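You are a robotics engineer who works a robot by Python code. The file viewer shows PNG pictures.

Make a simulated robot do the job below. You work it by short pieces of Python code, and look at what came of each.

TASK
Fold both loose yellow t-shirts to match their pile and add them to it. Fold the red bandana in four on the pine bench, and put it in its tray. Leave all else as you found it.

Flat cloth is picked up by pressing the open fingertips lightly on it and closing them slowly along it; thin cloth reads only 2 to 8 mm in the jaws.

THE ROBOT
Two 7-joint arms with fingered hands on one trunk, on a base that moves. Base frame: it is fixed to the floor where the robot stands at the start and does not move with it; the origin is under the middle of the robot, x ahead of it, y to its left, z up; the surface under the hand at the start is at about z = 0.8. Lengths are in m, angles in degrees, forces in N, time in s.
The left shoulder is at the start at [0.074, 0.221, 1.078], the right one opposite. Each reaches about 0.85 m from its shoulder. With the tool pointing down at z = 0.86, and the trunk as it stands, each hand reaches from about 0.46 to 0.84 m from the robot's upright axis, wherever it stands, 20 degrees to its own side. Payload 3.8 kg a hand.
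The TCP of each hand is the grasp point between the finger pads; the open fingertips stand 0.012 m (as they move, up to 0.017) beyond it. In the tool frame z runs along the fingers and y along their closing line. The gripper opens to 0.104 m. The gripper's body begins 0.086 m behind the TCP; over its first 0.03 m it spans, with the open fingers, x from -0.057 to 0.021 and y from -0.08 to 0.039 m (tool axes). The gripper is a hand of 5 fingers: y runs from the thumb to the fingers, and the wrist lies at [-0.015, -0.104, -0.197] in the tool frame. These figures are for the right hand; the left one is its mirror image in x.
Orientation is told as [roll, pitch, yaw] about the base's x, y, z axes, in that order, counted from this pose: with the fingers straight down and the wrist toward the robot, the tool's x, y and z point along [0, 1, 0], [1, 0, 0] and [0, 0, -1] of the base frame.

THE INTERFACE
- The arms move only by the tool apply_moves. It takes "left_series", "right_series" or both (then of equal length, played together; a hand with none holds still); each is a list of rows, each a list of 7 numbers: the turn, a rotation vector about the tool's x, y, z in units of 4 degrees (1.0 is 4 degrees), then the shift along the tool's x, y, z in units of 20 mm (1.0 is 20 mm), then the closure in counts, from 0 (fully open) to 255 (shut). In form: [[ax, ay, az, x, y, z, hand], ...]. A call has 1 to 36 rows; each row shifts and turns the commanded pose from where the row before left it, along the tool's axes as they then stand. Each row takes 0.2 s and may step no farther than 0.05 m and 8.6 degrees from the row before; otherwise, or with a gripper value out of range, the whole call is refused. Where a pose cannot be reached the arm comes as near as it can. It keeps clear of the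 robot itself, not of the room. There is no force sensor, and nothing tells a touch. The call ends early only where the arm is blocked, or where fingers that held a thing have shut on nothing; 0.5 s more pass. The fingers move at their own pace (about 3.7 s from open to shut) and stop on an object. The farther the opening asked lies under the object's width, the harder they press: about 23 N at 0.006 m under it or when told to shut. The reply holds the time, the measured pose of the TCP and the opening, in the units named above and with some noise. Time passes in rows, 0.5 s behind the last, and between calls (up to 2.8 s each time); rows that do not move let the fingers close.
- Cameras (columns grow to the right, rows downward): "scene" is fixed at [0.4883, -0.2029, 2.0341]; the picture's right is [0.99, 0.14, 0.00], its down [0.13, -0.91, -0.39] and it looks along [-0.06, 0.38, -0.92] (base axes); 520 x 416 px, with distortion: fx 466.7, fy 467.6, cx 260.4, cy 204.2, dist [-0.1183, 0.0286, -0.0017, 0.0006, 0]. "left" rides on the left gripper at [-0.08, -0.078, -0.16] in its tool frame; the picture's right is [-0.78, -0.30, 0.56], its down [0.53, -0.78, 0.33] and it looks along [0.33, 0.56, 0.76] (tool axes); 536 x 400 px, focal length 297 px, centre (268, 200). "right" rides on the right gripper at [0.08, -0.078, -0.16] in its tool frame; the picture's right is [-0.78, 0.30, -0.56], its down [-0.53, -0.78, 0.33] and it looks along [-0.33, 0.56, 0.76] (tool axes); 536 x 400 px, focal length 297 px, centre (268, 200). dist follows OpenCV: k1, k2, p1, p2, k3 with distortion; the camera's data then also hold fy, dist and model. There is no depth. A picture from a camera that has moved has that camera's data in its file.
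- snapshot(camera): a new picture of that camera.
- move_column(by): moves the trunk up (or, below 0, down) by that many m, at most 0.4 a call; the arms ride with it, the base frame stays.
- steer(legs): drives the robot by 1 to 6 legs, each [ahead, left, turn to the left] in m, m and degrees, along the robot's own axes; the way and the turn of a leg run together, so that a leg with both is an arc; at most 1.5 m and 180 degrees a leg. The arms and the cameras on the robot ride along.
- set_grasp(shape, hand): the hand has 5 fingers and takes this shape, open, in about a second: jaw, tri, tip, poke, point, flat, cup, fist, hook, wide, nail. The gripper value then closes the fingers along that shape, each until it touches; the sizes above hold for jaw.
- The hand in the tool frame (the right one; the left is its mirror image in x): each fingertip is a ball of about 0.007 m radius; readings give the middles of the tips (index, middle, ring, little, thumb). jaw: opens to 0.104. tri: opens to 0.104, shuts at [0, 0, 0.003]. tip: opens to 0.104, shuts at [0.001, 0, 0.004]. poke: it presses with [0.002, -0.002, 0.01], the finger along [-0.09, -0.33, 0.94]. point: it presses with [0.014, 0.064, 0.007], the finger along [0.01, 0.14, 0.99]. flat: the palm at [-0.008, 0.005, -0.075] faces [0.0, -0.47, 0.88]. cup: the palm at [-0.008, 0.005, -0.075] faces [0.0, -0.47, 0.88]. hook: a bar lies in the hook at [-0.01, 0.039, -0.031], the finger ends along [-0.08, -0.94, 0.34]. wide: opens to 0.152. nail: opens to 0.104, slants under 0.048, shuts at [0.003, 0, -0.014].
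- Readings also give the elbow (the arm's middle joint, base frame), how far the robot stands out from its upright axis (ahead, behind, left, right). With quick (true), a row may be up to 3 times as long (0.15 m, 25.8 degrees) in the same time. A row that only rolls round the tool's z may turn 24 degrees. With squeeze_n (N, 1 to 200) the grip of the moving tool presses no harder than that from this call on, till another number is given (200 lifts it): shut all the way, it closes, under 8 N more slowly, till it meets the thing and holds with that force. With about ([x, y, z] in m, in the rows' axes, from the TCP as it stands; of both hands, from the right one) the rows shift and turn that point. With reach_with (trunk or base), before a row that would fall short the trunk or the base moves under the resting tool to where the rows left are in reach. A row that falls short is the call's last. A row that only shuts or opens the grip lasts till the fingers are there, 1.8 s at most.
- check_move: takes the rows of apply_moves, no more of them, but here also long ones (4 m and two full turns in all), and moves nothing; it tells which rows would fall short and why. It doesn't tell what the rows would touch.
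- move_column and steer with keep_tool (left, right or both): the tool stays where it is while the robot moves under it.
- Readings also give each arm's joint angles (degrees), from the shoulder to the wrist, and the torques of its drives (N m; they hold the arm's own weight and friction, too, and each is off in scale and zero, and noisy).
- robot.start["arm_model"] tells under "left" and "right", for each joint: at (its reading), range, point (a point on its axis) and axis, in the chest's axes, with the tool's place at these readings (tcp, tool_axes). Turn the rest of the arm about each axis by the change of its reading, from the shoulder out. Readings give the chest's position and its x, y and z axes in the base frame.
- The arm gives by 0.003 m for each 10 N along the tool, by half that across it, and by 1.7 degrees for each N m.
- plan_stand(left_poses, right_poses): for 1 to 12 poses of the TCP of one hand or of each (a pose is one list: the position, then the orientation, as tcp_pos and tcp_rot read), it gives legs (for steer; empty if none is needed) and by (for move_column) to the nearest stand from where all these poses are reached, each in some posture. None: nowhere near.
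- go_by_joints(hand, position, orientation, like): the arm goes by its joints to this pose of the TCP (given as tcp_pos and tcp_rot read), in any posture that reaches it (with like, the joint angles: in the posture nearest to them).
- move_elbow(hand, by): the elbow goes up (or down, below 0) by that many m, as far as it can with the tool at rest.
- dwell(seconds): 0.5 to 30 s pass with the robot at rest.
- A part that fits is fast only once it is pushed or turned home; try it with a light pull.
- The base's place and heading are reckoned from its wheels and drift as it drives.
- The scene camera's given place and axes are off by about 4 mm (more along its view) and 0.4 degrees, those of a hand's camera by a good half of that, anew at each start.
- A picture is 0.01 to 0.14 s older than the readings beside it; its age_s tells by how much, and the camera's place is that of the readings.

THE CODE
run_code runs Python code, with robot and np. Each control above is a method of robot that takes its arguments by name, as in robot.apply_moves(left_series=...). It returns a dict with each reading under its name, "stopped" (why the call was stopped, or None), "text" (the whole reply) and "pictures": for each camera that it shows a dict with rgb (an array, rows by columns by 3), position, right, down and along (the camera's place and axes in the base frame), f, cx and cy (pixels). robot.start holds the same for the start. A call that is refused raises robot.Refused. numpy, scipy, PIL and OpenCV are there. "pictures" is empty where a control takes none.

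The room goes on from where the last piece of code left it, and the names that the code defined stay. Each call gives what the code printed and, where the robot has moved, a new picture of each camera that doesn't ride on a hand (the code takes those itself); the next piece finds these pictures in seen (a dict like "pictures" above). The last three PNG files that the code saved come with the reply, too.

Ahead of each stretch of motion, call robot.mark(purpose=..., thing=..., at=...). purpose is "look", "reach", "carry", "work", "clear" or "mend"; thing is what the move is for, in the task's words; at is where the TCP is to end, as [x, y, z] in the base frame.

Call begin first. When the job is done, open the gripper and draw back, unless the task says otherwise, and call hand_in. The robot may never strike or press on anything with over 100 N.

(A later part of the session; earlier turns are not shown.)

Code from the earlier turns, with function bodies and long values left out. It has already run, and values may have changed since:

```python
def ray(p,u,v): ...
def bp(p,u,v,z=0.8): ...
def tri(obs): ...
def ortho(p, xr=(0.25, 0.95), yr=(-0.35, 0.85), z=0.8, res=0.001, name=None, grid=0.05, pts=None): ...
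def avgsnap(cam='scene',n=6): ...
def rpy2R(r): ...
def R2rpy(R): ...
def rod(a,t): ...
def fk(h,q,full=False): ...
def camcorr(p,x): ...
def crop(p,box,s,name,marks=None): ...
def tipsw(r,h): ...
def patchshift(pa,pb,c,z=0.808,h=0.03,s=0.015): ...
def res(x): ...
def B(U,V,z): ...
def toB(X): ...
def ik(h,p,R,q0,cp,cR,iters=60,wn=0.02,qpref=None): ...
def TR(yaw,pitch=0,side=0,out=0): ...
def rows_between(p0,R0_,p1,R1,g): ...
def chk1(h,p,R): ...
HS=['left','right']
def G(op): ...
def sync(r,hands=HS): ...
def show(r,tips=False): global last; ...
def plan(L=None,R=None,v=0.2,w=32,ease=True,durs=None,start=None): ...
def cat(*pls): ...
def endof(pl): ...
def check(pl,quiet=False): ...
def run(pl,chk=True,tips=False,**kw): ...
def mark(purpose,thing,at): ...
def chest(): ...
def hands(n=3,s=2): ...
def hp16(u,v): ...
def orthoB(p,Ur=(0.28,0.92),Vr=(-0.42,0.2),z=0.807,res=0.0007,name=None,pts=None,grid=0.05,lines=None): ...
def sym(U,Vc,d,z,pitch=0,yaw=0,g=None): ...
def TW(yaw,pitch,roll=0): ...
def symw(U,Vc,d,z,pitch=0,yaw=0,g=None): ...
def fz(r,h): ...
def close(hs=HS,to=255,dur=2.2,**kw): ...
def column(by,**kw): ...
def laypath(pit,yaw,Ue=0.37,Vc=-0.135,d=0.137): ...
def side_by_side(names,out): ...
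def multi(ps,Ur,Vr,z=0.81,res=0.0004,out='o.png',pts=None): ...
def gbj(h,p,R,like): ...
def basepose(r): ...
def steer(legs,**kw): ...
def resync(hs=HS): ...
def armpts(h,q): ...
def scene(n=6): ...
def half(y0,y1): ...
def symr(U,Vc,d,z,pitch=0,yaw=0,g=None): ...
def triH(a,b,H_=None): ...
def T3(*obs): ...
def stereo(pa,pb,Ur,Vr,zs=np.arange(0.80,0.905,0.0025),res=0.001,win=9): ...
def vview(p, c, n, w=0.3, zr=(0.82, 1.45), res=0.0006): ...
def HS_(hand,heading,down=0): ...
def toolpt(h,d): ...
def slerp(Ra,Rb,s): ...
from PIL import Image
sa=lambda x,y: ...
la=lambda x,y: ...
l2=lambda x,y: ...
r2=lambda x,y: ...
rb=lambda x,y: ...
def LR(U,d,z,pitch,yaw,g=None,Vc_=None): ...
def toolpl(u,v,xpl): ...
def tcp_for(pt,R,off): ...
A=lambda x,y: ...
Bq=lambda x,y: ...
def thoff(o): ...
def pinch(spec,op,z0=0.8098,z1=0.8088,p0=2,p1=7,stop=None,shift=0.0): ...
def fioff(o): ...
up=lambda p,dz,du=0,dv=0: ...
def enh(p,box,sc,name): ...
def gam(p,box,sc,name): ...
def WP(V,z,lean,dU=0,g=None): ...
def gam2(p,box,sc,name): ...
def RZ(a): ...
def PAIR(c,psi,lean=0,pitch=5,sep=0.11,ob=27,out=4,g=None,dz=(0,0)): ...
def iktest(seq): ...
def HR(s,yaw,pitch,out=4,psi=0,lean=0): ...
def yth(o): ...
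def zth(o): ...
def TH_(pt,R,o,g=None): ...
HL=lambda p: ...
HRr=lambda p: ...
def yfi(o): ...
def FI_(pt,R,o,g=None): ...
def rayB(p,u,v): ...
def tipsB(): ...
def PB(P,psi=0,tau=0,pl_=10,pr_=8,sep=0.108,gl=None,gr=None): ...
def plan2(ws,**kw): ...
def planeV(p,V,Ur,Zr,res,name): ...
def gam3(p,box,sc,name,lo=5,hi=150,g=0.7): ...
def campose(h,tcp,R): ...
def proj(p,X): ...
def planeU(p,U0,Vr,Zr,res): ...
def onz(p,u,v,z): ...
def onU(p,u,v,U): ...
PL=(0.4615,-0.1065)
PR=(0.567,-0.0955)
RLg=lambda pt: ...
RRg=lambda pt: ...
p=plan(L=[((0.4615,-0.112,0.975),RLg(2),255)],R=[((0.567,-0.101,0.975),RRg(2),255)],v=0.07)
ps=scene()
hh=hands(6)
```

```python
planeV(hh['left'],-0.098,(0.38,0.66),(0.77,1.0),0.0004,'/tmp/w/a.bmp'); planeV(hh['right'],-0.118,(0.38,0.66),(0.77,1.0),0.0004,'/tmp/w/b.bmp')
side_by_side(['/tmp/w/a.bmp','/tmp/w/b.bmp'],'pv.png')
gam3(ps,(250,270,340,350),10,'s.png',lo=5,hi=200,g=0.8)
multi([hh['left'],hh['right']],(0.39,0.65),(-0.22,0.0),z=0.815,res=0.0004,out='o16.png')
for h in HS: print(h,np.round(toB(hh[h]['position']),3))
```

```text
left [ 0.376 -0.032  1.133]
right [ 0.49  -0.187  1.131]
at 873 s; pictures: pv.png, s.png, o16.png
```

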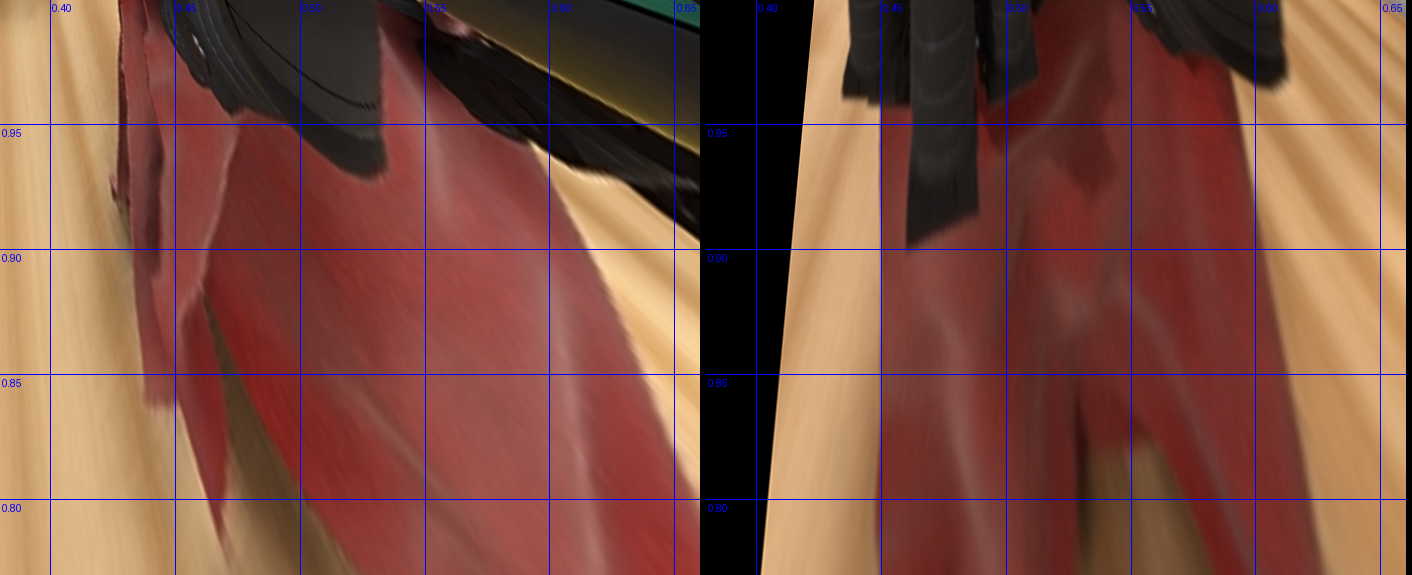

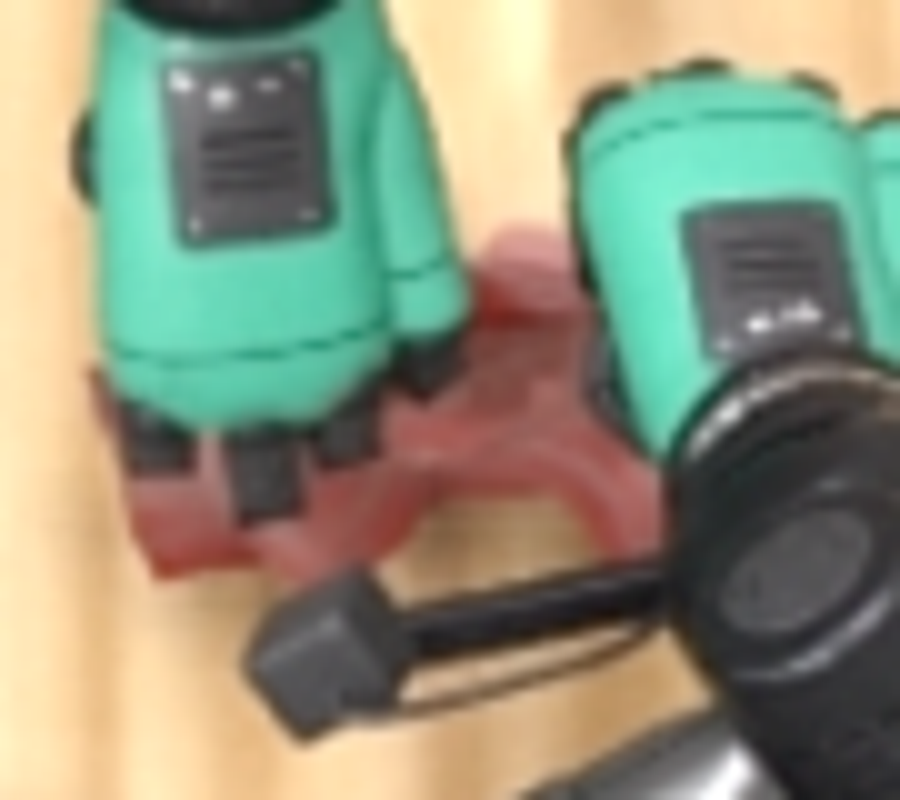

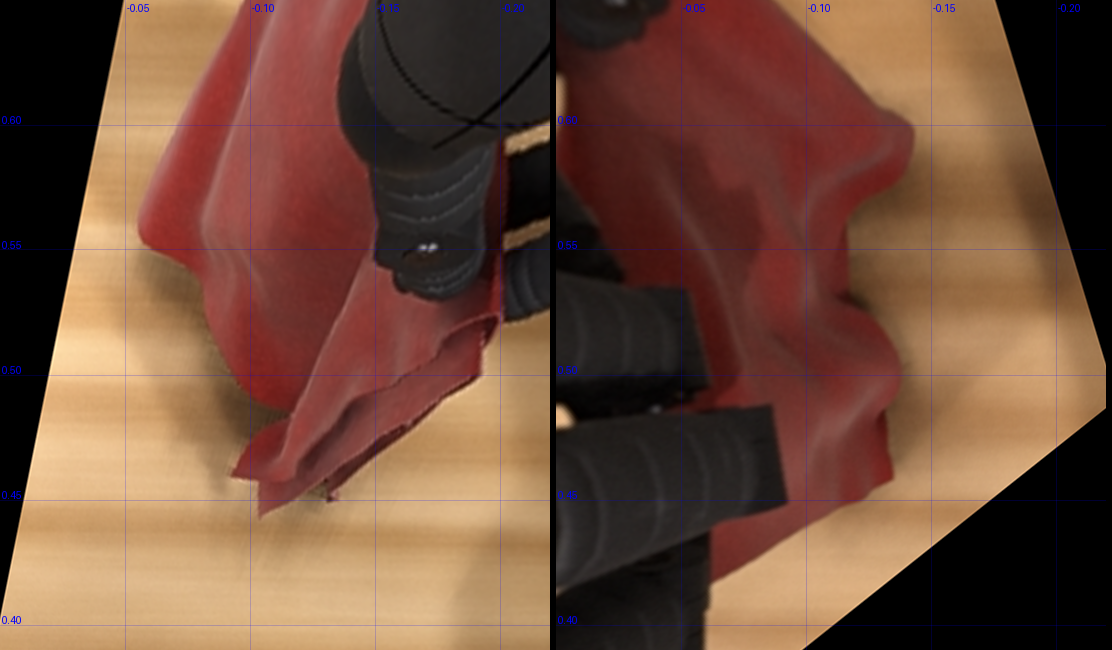

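```python
UN3,UF3=0.384,0.490
def WQ(V,z,lean=0,dU=0,g=255): return ((UN3+dU,V,z),TW(-92,2+lean),g),((UF3+dU,V,z),TW(86,2-lean),g)
path=[(-0.135,0.975,0),(-0.095,0.948,0),(-0.035,0.902,0),(0.018,0.853,0),(0.048,0.823,0)]
ws=[WQ(*q) for q in path]
p=plan(L=[w[0] for w in ws],R=[w[1] for w in ws],v=0.08,durs=[1.3,0.8,None,None,None])
check(p)
p2=plan(L=[WQ(0.12,0.875)[0],WQ(0.22,0.87)[0],WQ(0.29,0.835,-15)[0]],R=[WQ(0.12,0.875)[1],WQ(0.22,0.87)[1],WQ(0.29,0.835,-15)[1]],v=0.08,start=endof(p))
check(cat(p,p2))
```

```text
check 25 rows: every row is in reach
check 45 rows: every row is in reach
at 873 s; pictures: scene
```

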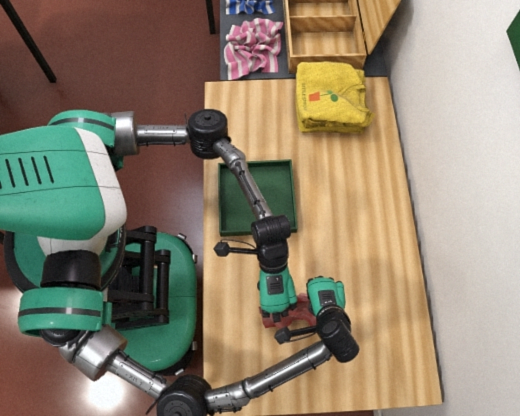

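```python
mark('work','red bandana',(UN3,0.048,0.823))
r=run(p,tips=True); tipsB()
ps=scene(); hh=hands(6)
multi([ps],(0.30,0.60),(-0.16,0.18),z=0.81,res=0.0004,out='o17.png')
multi([hh['left'],hh['right']],(0.30,0.60),(-0.16,0.18),z=0.81,res=0.0004,out='o18.png')
```

```text
t 878.6 stopped None chest [-0.0053, 0.0667, 1.0853] base [-0.0384, 0.0624, 10.9]
  left B [0.3849 0.0495 0.8232] err mm [0.9 1.5 0.2] deg [ 0.2 -0.   0.2] gap 0.0037 q [79.7, 41.2, -75.2, 114.9, 89.2, -60.4, -24.9] tq [12.58, -0.33, 7.24, 2.22, 0.3, 0.52, 0.24]
     tips [[-0.0057, 0.0093, 0.0038], [0.0106, 0.0091, 0.003], [0.0271, 0.004, 0.0021], [0.0433, 0.0047, -0.0127], [-0.0011, -0.0061, 0.0017]]
  right B [0.4903 0.0485 0.8227] err mm [ 0.3  0.5 -0.3] deg [ 0.1  0.  -0.1] gap 0.0088 q [78.4, 36.7, -68.3, 94.7, 93.2, -65.3, -36.7] tq [14.93, -0.47, 5.97, 3.35, 0.44, 0.64, -0.04]
     tips [[0.0056, 0.0099, 0.0024], [-0.0109, 0.0096, 0.0025], [-0.0268, 0.0053, 0.0013], [-0.0423, 0.0091, -0.0128], [0.001, -0.0045, -0.0005]]
left [[0.3789, 0.0403, 0.8197], [0.3952, 0.0399, 0.8205], [0.4118, 0.0444, 0.8212], [0.428, 0.0436, 0.836], [0.384, 0.0556, 0.8213]]
right [[0.4854, 0.0588, 0.8206], [0.5018, 0.0574, 0.8205], [0.5174, 0.052, 0.8216], [0.5331, 0.0543, 0.8358], [0.489, 0.0441, 0.8231]]
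at 879 s; pictures: scene, hands.png, o17.png, o18.png
```

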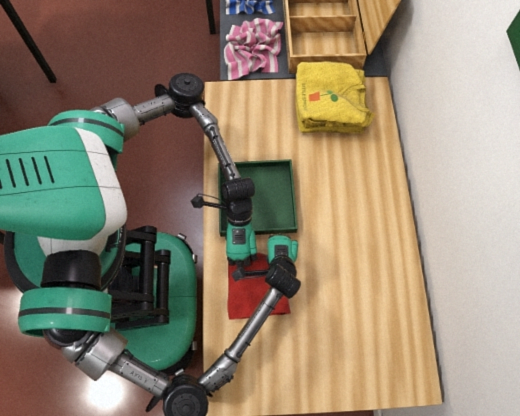

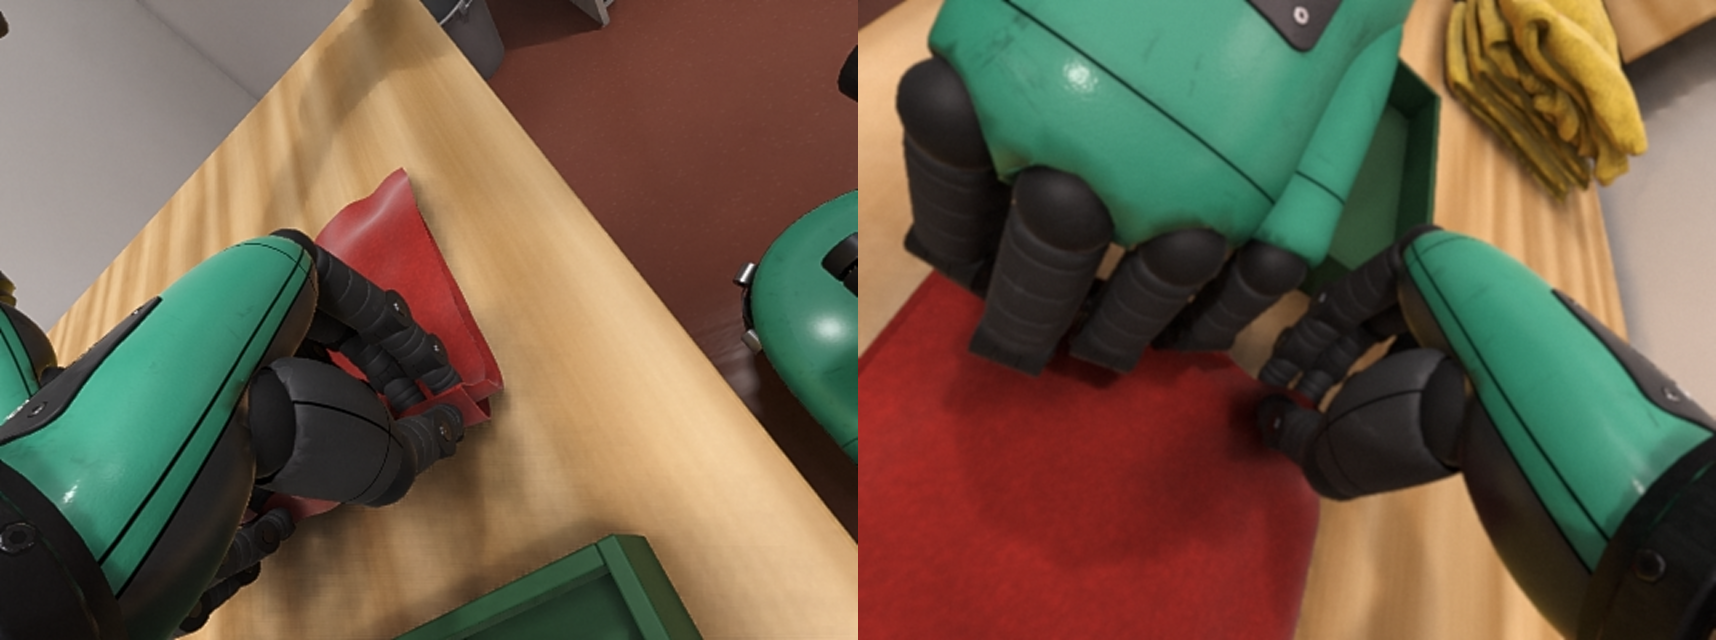

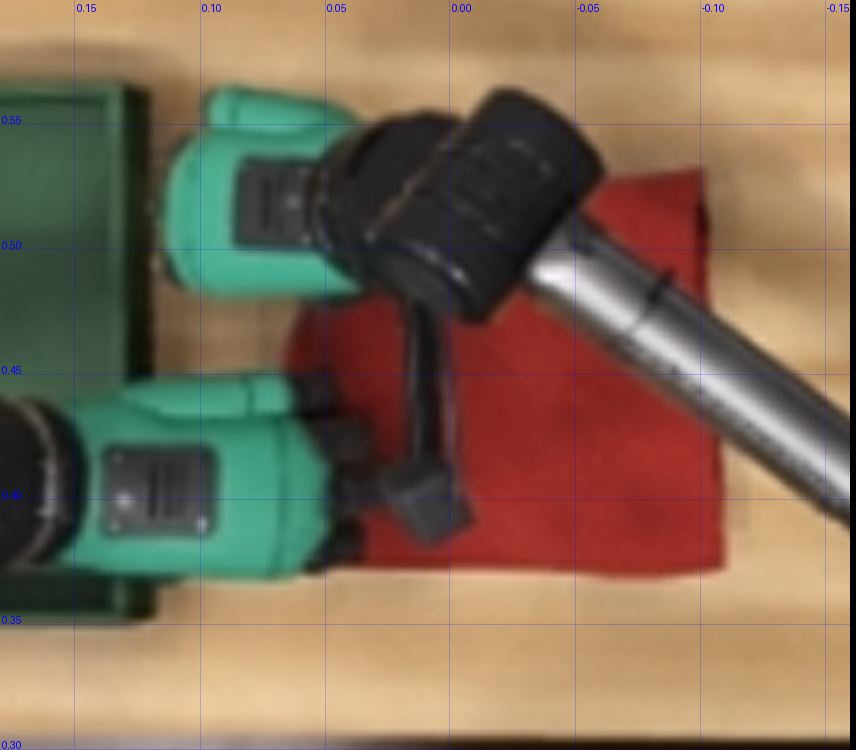

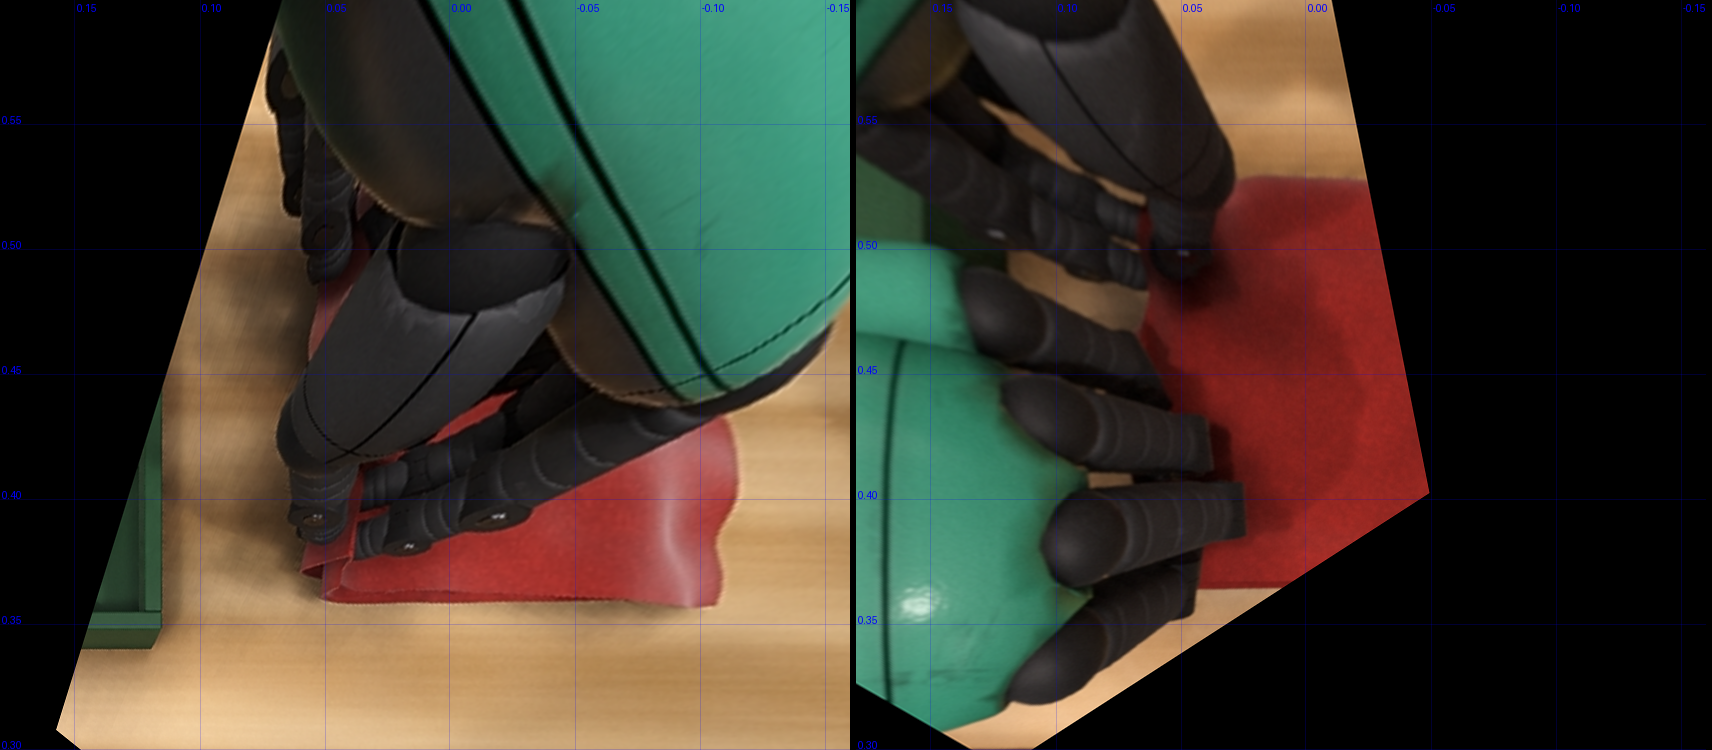

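```python
pl=hh['left']; pr=hh['right']
gam3(pl,(185,90,335,280),6,'l.png',lo=5,hi=190,g=0.8)
gam3(ps,(215,235,305,330),10,'s.png',lo=5,hi=200,g=0.8)
a=np.array(Image.fromarray(pl['rgb']).crop((330,320,450,400)).resize((840,560),Image.BICUBIC)).astype(float)
b=np.array(Image.fromarray(pr['rgb']).crop((280,25,380,195)).resize((500,850),Image.BICUBIC)).astype(float)
f=lambda im:(255*np.clip(im/170,0,1)**0.7).astype(np.uint8)
Image.fromarray(np.hstack([np.pad(f(a),((0,290),(0,0),(0,0))),f(b)])).save('t.png')
```

```text
at 879 s; pictures: l.png, s.png, t.png
```

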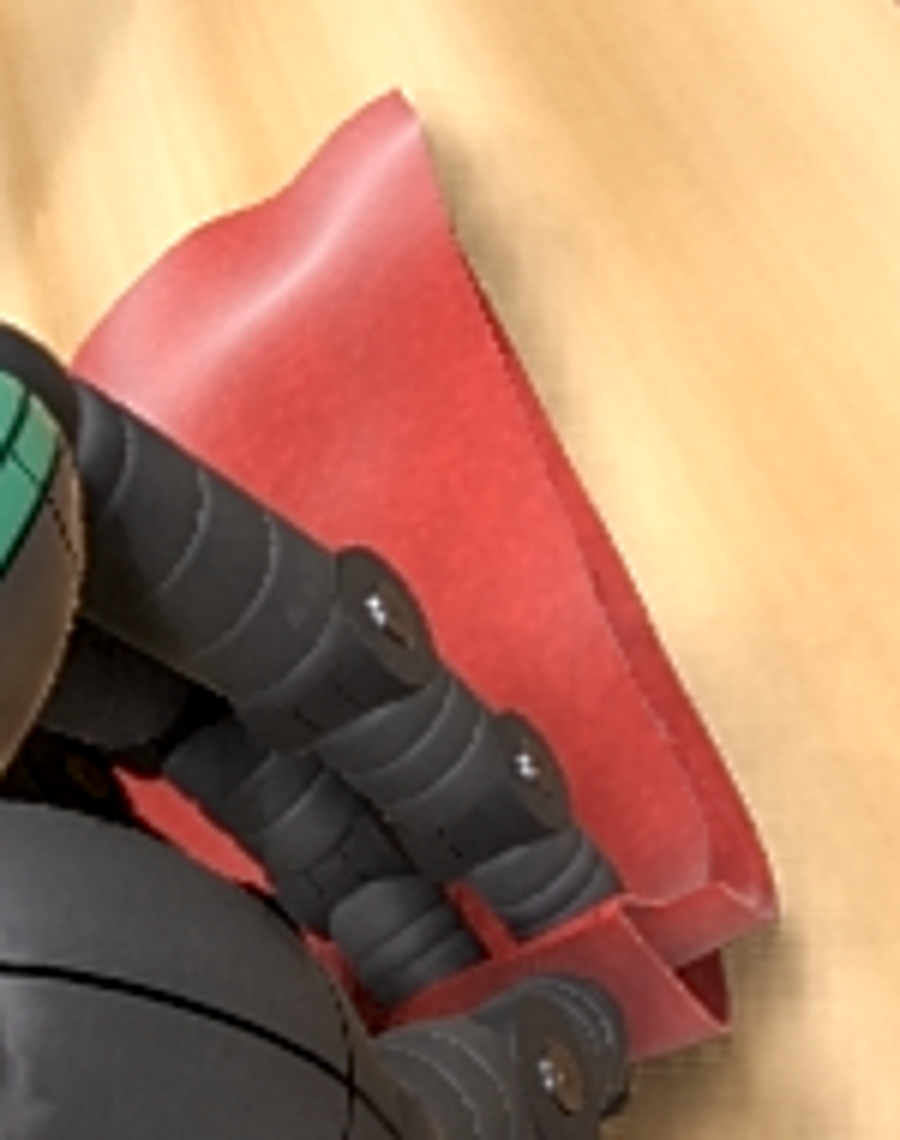

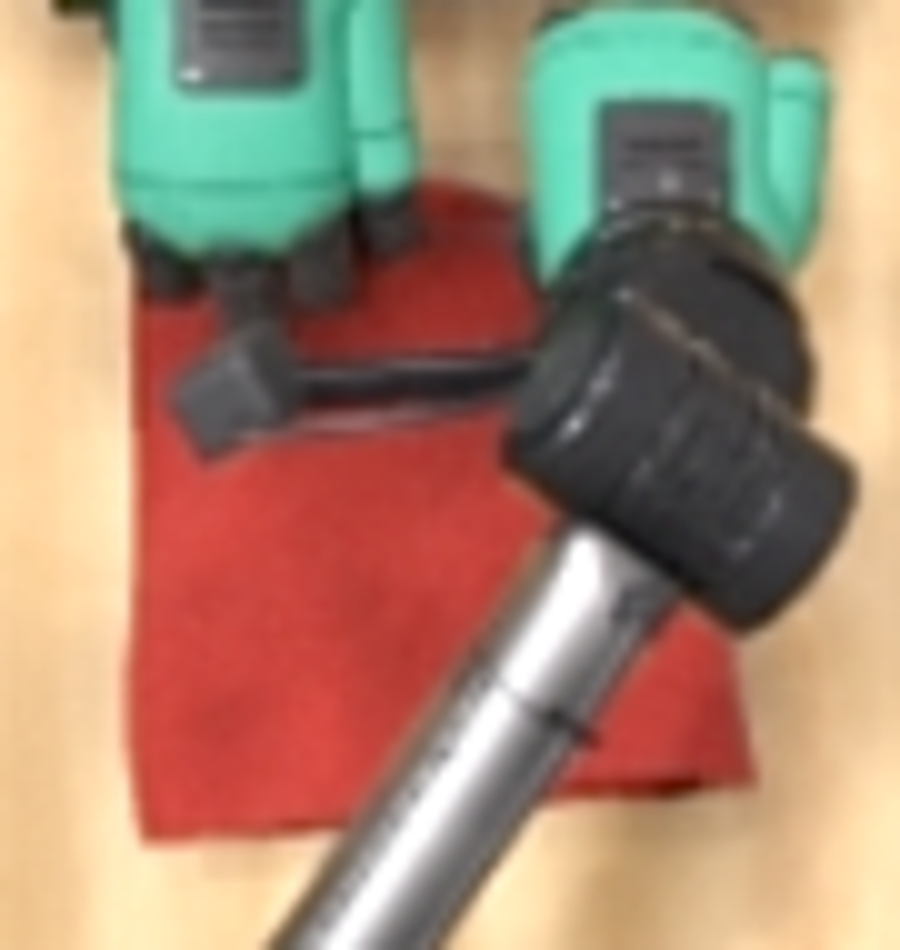

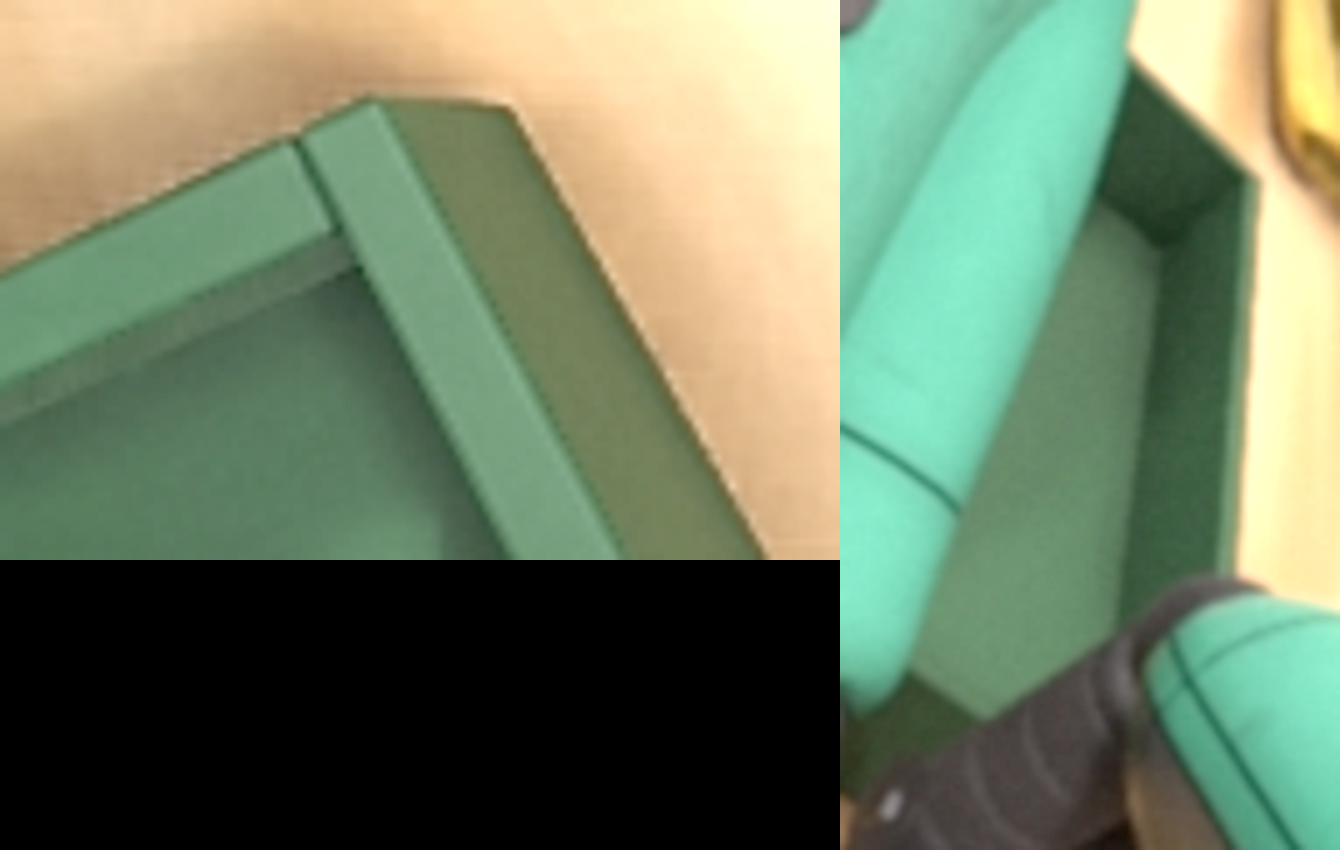

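```python
print(np.round(toB(pl['position']),3),np.round(toB(pr['position']),3))
b0=onz(pl,330+513/7,320+106/7,0.802); print('near-right bottom',b0, onz(pl,330+770/7,320+558/7,0.802))
print('top',onU(pl,330+375/7,320+97/7,b0[0]))
for z in (0.835,0.84,0.845):
    print(z,'NR outer',onz(pl,330+375/7,320+97/7,z),'NR inner',onz(pl,330+338/7,320+232/7,z),'along right rim',onz(pl,330,320+272/7,z))
    print(z,'FL outer',onz(pr,280+(1258-840)/5,25+180/5,z),'far rim',onz(pr,280+(1235-840)/5,25+570/5,z))
print('FL floor',[onz(pr,280+(1162-840)/5,25+248/5,z).tolist() for z in (0.805,0.808,0.811)])
# trailing corner
print('corner',T3((pl,185+398/6,90+90/6),(ps,215+143/10,235+843/10)))
for z in (0.81,0.82,0.83): print(z,onz(pl,185+398/6,90+90/6,z))
print([np.round(toB(x),3) for x in []])
```

```text
[0.308 0.136 0.98 ] [ 0.405 -0.029  0.98 ]
near-right bottom [0.3419 0.119  0.802 ] [0.3419 0.1482 0.802 ]
top [0.3419 0.1191 0.8388]
0.835 NR outer [0.3428 0.1186 0.835 ] NR inner [0.3488 0.1243 0.835 ] along right rim [0.3709 0.1184 0.835 ]
0.835 FL outer [0.5531 0.3434 0.835 ] far rim [0.5558 0.2033 0.835 ]
0.84 NR outer [0.3416 0.1193 0.84  ] NR inner [0.3474 0.1248 0.84  ] along right rim [0.3687 0.119  0.84  ]
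0.84 FL outer [0.5479 0.3305 0.84  ] far rim [0.5506 0.1953 0.84  ]
0.845 NR outer [0.3404 0.1199 0.845 ] NR inner [0.346  0.1252 0.845 ] along right rim [0.3665 0.1196 0.845 ]
0.845 FL outer [0.5428 0.3176 0.845 ] far rim [0.5454 0.1873 0.845 ]
FL floor [[0.5509, 0.3467, 0.805], [0.5484, 0.3403, 0.808], [0.5459, 0.3338, 0.811]]
corner (array([ 0.366, -0.11 ,  0.806]), [(np.float64(-4.5), np.float64(5.4)), (np.float64(-2.5), np.float64(0.7))])
0.81 [ 0.3581 -0.1056  0.81  ]
0.82 [ 0.3551 -0.0914  0.82  ]
0.83 [ 0.3522 -0.0772  0.83  ]
[]
at 879 s; pictures: none, as the robot has not moved
```

```python
mark('carry','red bandana',(UN3,0.286,0.838))
path=[(0.074,0.856),(0.115,0.880),(0.17,0.884),(0.23,0.870),(0.268,0.850),(0.286,0.838)]
ws=[WQ(v,z,0,0.001) for v,z in path]
p=plan(L=[w[0] for w in ws],R=[w[1] for w in ws],v=0.07)
r=run(p,tips=True); tipsB()
ps=scene(); hh=hands(6)
multi([ps],(0.30,0.60),(0.06,0.40),z=0.815,res=0.0004,out='o19.png')
gam3(hh['left'],(150,60,370,300),5,'l.png',lo=5,hi=190,g=0.8)
```

```text
t 883.4 stopped None chest [-0.0056, 0.0668, 1.0856] base [-0.0384, 0.0624, 10.9]
  left B [0.3875 0.288  0.8395] err mm [2.5 2.  1.5] deg [-0.1 -0.   0.2] gap 0.0037 q [71.1, 78.5, -63.1, 116.0, 116.9, -68.3, -63.2] tq [9.48, 4.45, 7.46, 1.36, 0.59, 0.1, 0.24]
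     tips [[-0.0057, 0.0093, 0.0038], [0.0106, 0.0091, 0.003], [0.0271, 0.004, 0.0021], [0.0433, 0.0047, -0.0127], [-0.0011, -0.0061, 0.0017]]
  right B [0.4911 0.2868 0.8379] err mm [ 0.1  0.8 -0.1] deg [ 0.1 -0.1 -0.1] gap 0.0088 q [90.1, -3.5, -79.5, 62.4, 89.4, -58.1, -26.1] tq [15.66, -1.69, 5.01, 3.36, 0.15, 0.84, -0.03]
     tips [[0.0056, 0.0099, 0.0024], [-0.0109, 0.0096, 0.0025], [-0.0268, 0.0053, 0.0013], [-0.0423, 0.0091, -0.0128], [0.001, -0.0045, -0.0005]]
left [[0.3814, 0.2788, 0.836], [0.3977, 0.2784, 0.8368], [0.4144, 0.2829, 0.8375], [0.4306, 0.2822, 0.8524], [0.3866, 0.2941, 0.8376]]
right [[0.4862, 0.2971, 0.8358], [0.5026, 0.2957, 0.8357], [0.5182, 0.2903, 0.8368], [0.5338, 0.2926, 0.8511], [0.4898, 0.2823, 0.8382]]
at 883 s; pictures: scene, hands.png, o19.png, l.png
```

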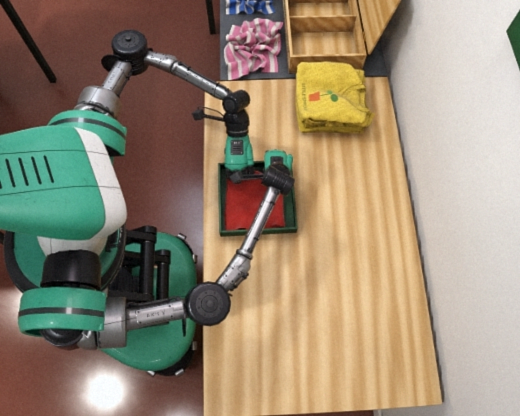

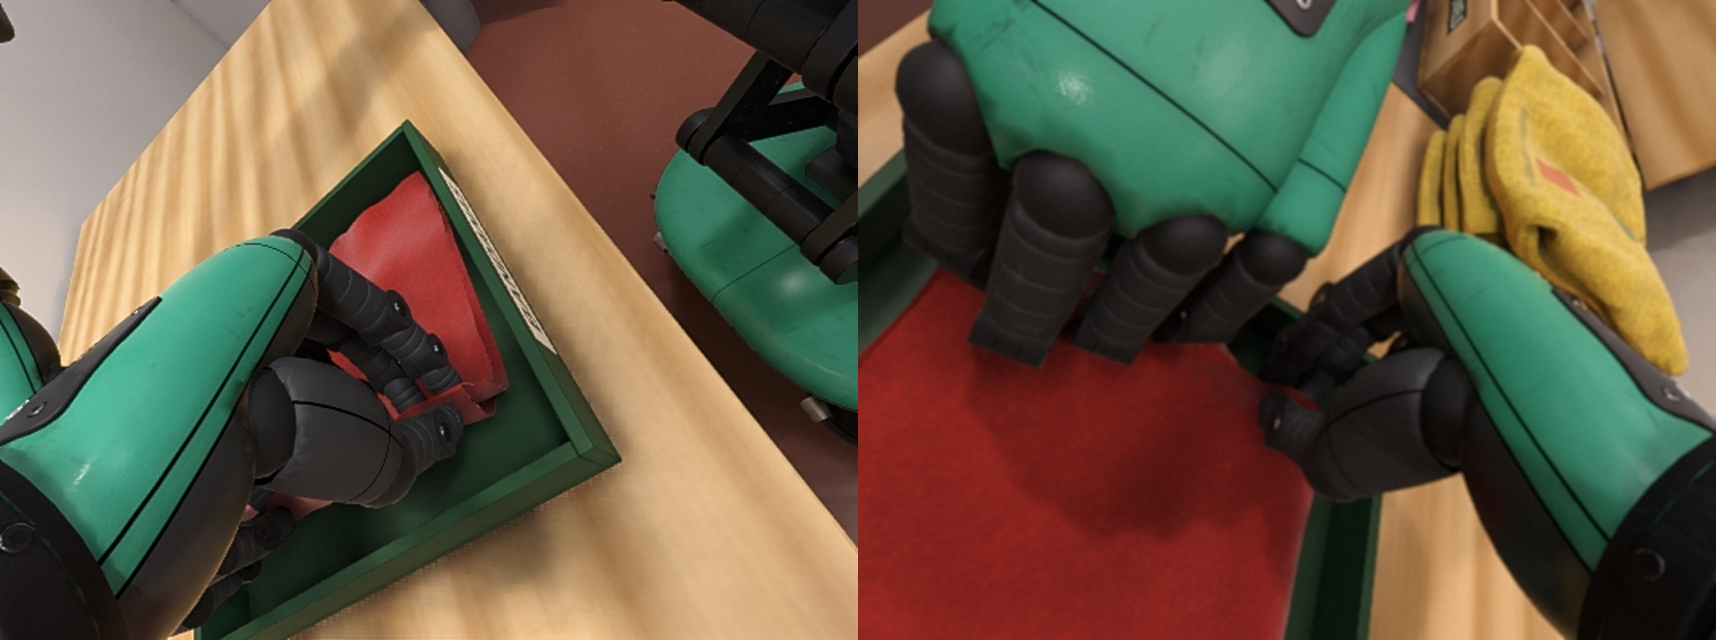

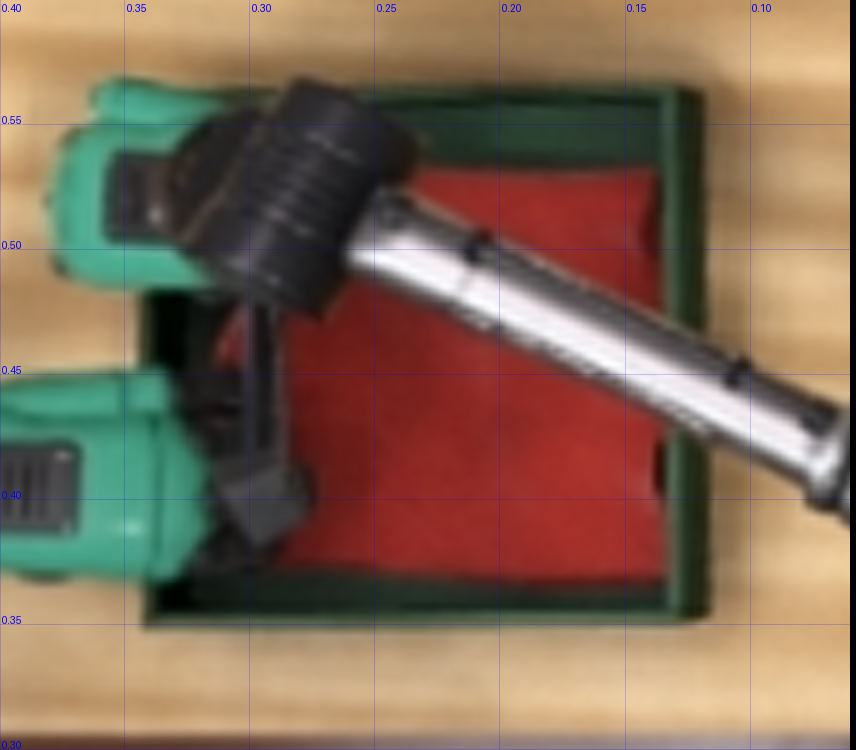

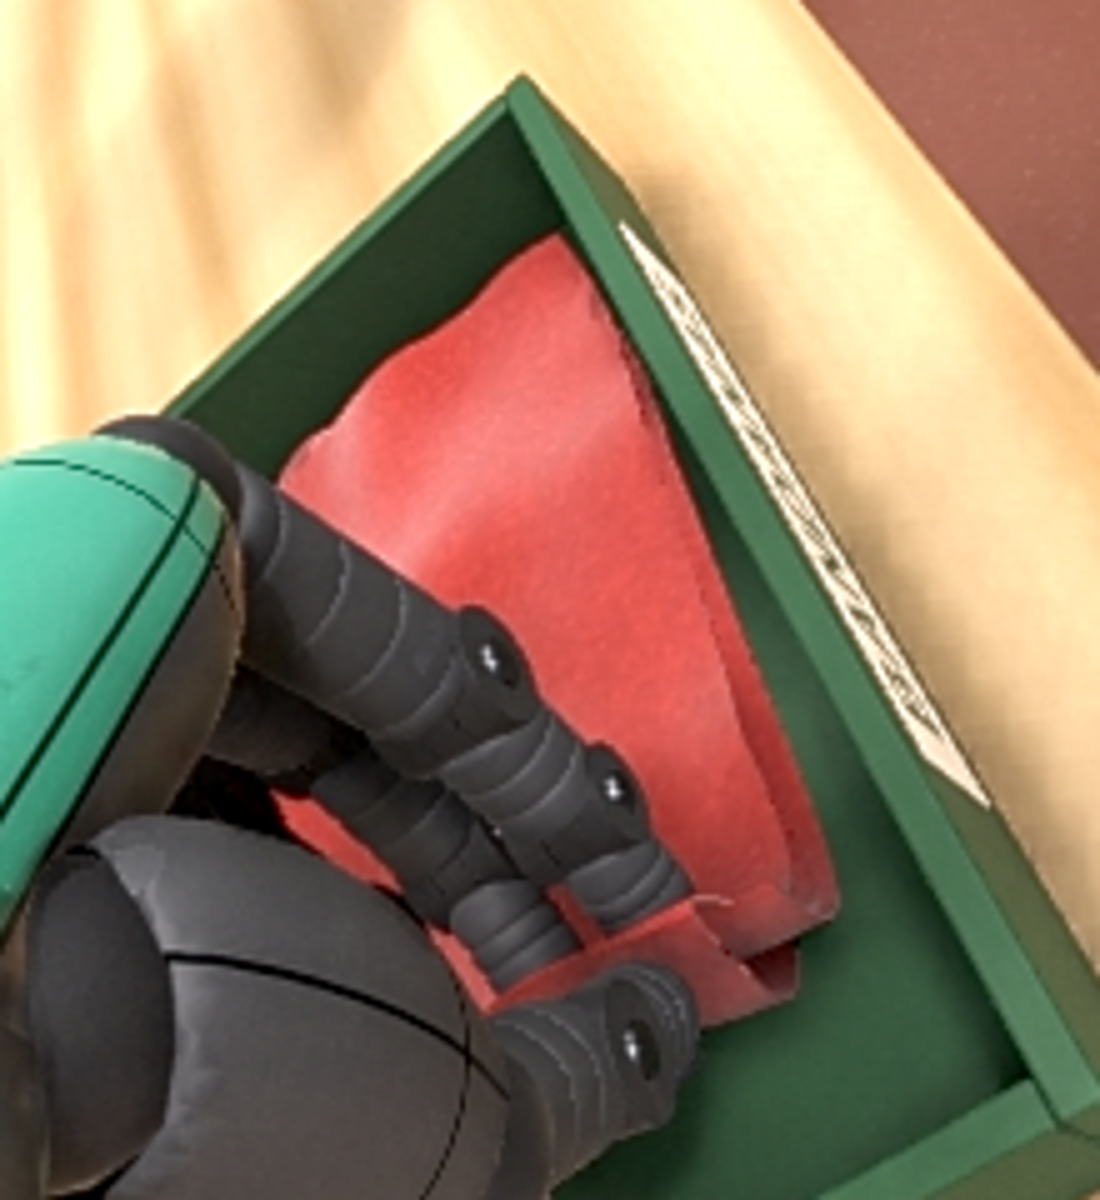

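```python
pl=hh['left']; pr=hh['right']
print('NL inner top',onz(pl,150+1032/5,60+1078/5,0.839),'NR outer',onz(pl,150+522/5,60+75/5,0.839),'NR inner',onz(pl,150+508/5,60+103/5,0.839))
print('left rim inner',onz(pl,150+840/5,60+1195/5,0.839))
for z in (0.812,0.818,0.825): print(z,'corner',onz(pl,150+558/5,60+236/5,z),onz(pl,150+385/5,60+360/5,z))
gam3(ps,(212,150,305,242),10,'s.png',lo=5,hi=170,g=0.8)
```

```text
NL inner top [0.3465 0.3259 0.839 ] NR outer [0.3415 0.1177 0.839 ] NR inner [0.3464 0.1215 0.839 ]
left rim inner [0.3718 0.3267 0.839 ]
0.812 corner [0.3565 0.1256 0.812 ] [0.4026 0.1184 0.812 ]
0.818 corner [0.355  0.1338 0.818 ] [0.3996 0.1268 0.818 ]
0.825 corner [0.3532 0.1433 0.825 ] [0.3961 0.1366 0.825 ]
at 883 s; pictures: s.png
```

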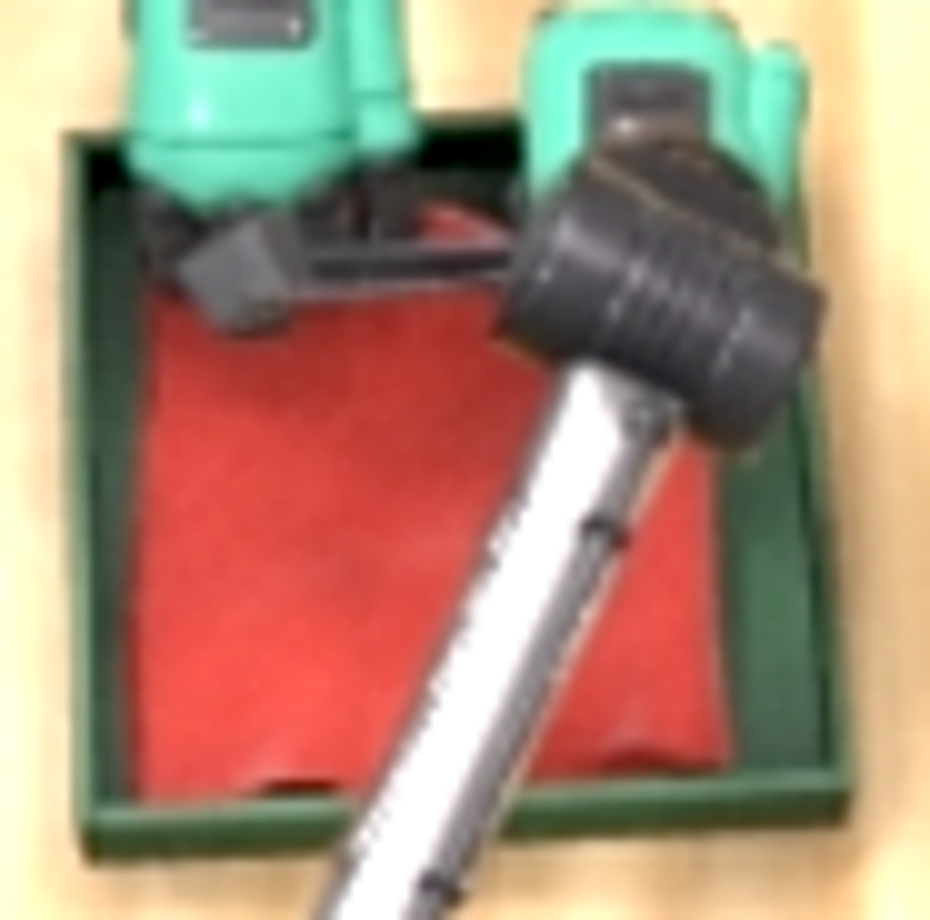

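```python
mark('carry','red bandana',(UN3+0.002,0.294,0.831))
RLq=TW(-92,2); RRq=TW(86,2)
p=plan(L=[((0.386,0.2935,0.830),RLq,255)],R=[((0.491,0.2945,0.8315),RRq,255)],durs=[0.5])
r=run(p,tips=True)
mark('clear','red bandana',(0.386,0.28,0.89))
p=plan(L=[((0.386,0.2885,0.832),RLq,G(0.015)),((0.386,0.2835,0.836),RLq,G(0.024)),((0.386,0.282,0.86),RLq,G(0.026)),((0.386,0.29,0.90),RLq,G(0.028))],
       R=[((0.491,0.2905,0.833),RRq,G(0.015)),((0.491,0.2865,0.837),RRq,G(0.024)),((0.491,0.284,0.86),RRq,G(0.026)),((0.492,0.27,0.90),RRq,G(0.028))],durs=[0.7,0.6,0.5,0.5])
r=run(p,tips=True); tipsB()
ps=scene(); hh=hands(6)
multi([ps],(0.30,0.60),(0.06,0.40),z=0.815,res=0.0004,out='o20.png')
gam3(hh['left'],(150,100,400,400),4,'l.png',lo=5,hi=190,g=0.8)
```

```text
t 884.9 stopped None chest [-0.0052, 0.0668, 1.0852] base [-0.0384, 0.0624, 10.9]
  left B [0.3887 0.2952 0.8319] err mm [2.7 1.7 1.9] deg [-0.1  0.1  0.2] gap 0.0037 q [70.3, 78.9, -63.4, 115.1, 117.1, -68.0, -65.1] tq [8.43, 5.47, 6.92, 1.48, 0.62, 0.29, 0.14]
     tips [[-0.0057, 0.0093, 0.0038], [0.0106, 0.0091, 0.003], [0.0271, 0.004, 0.0021], [0.0433, 0.0047, -0.0127], [-0.0011, -0.0061, 0.0017]]
  right B [0.4917 0.2949 0.8312] err mm [ 0.7  0.4 -0.3] deg [ 0.1  0.  -0.1] gap 0.0088 q [94.0, -4.9, -86.2, 59.9, 96.6, -53.8, -27.2] tq [15.56, -2.13, 5.02, 2.03, 0.12, 0.87, -0.02]
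     tips [[0.0056, 0.0099, 0.0024], [-0.0109, 0.0096, 0.0025], [-0.0268, 0.0053, 0.0013], [-0.0423, 0.0091, -0.0128], [0.001, -0.0045, -0.0005]]
t 888.4 stopped None chest [-0.0053, 0.0669, 1.0853] base [-0.0384, 0.0624, 10.9]
  left B [0.3887 0.292  0.901 ] err mm [2.7 2.  1. ] deg [-0.   0.1  0.3] gap 0.0282 q [75.8, 78.5, -57.5, 116.1, 120.5, -75.8, -58.4] tq [9.19, 3.56, 7.08, 0.41, 0.61, 0.33, 0.18]
     tips [[-0.0053, 0.0204, 0.0046], [0.0114, 0.0214, 0.0043], [0.0276, 0.0214, 0.0006], [0.0429, 0.0243, -0.0122], [-0.0003, -0.0226, 0.0028]]
  right B [0.4926 0.271  0.8997] err mm [ 0.6  1.  -0.3] deg [ 0.2 -0.1 -0.1] gap 0.0284 q [99.9, 0.2, -82.5, 66.4, 98.8, -59.4, -23.8] tq [16.23, -1.28, 5.73, 1.58, 0.3, 0.69, -0.03]
     tips [[0.0055, 0.0211, 0.0041], [-0.0106, 0.0213, 0.0044], [-0.0274, 0.0223, 0.0006], [-0.0431, 0.0237, -0.0121], [-0.0001, -0.0225, 0.0033]]
left [[0.3826, 0.2716, 0.8971], [0.3993, 0.27, 0.8975], [0.4155, 0.2695, 0.9012], [0.4306, 0.2664, 0.9141], [0.3893, 0.3144, 0.8974]]
right [[0.4885, 0.2925, 0.8963], [0.5046, 0.2917, 0.896], [0.5214, 0.2914, 0.8998], [0.5371, 0.2914, 0.9126], [0.4912, 0.2487, 0.8957]]
at 888 s; pictures: scene, hands.png, o20.png, l.png
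```

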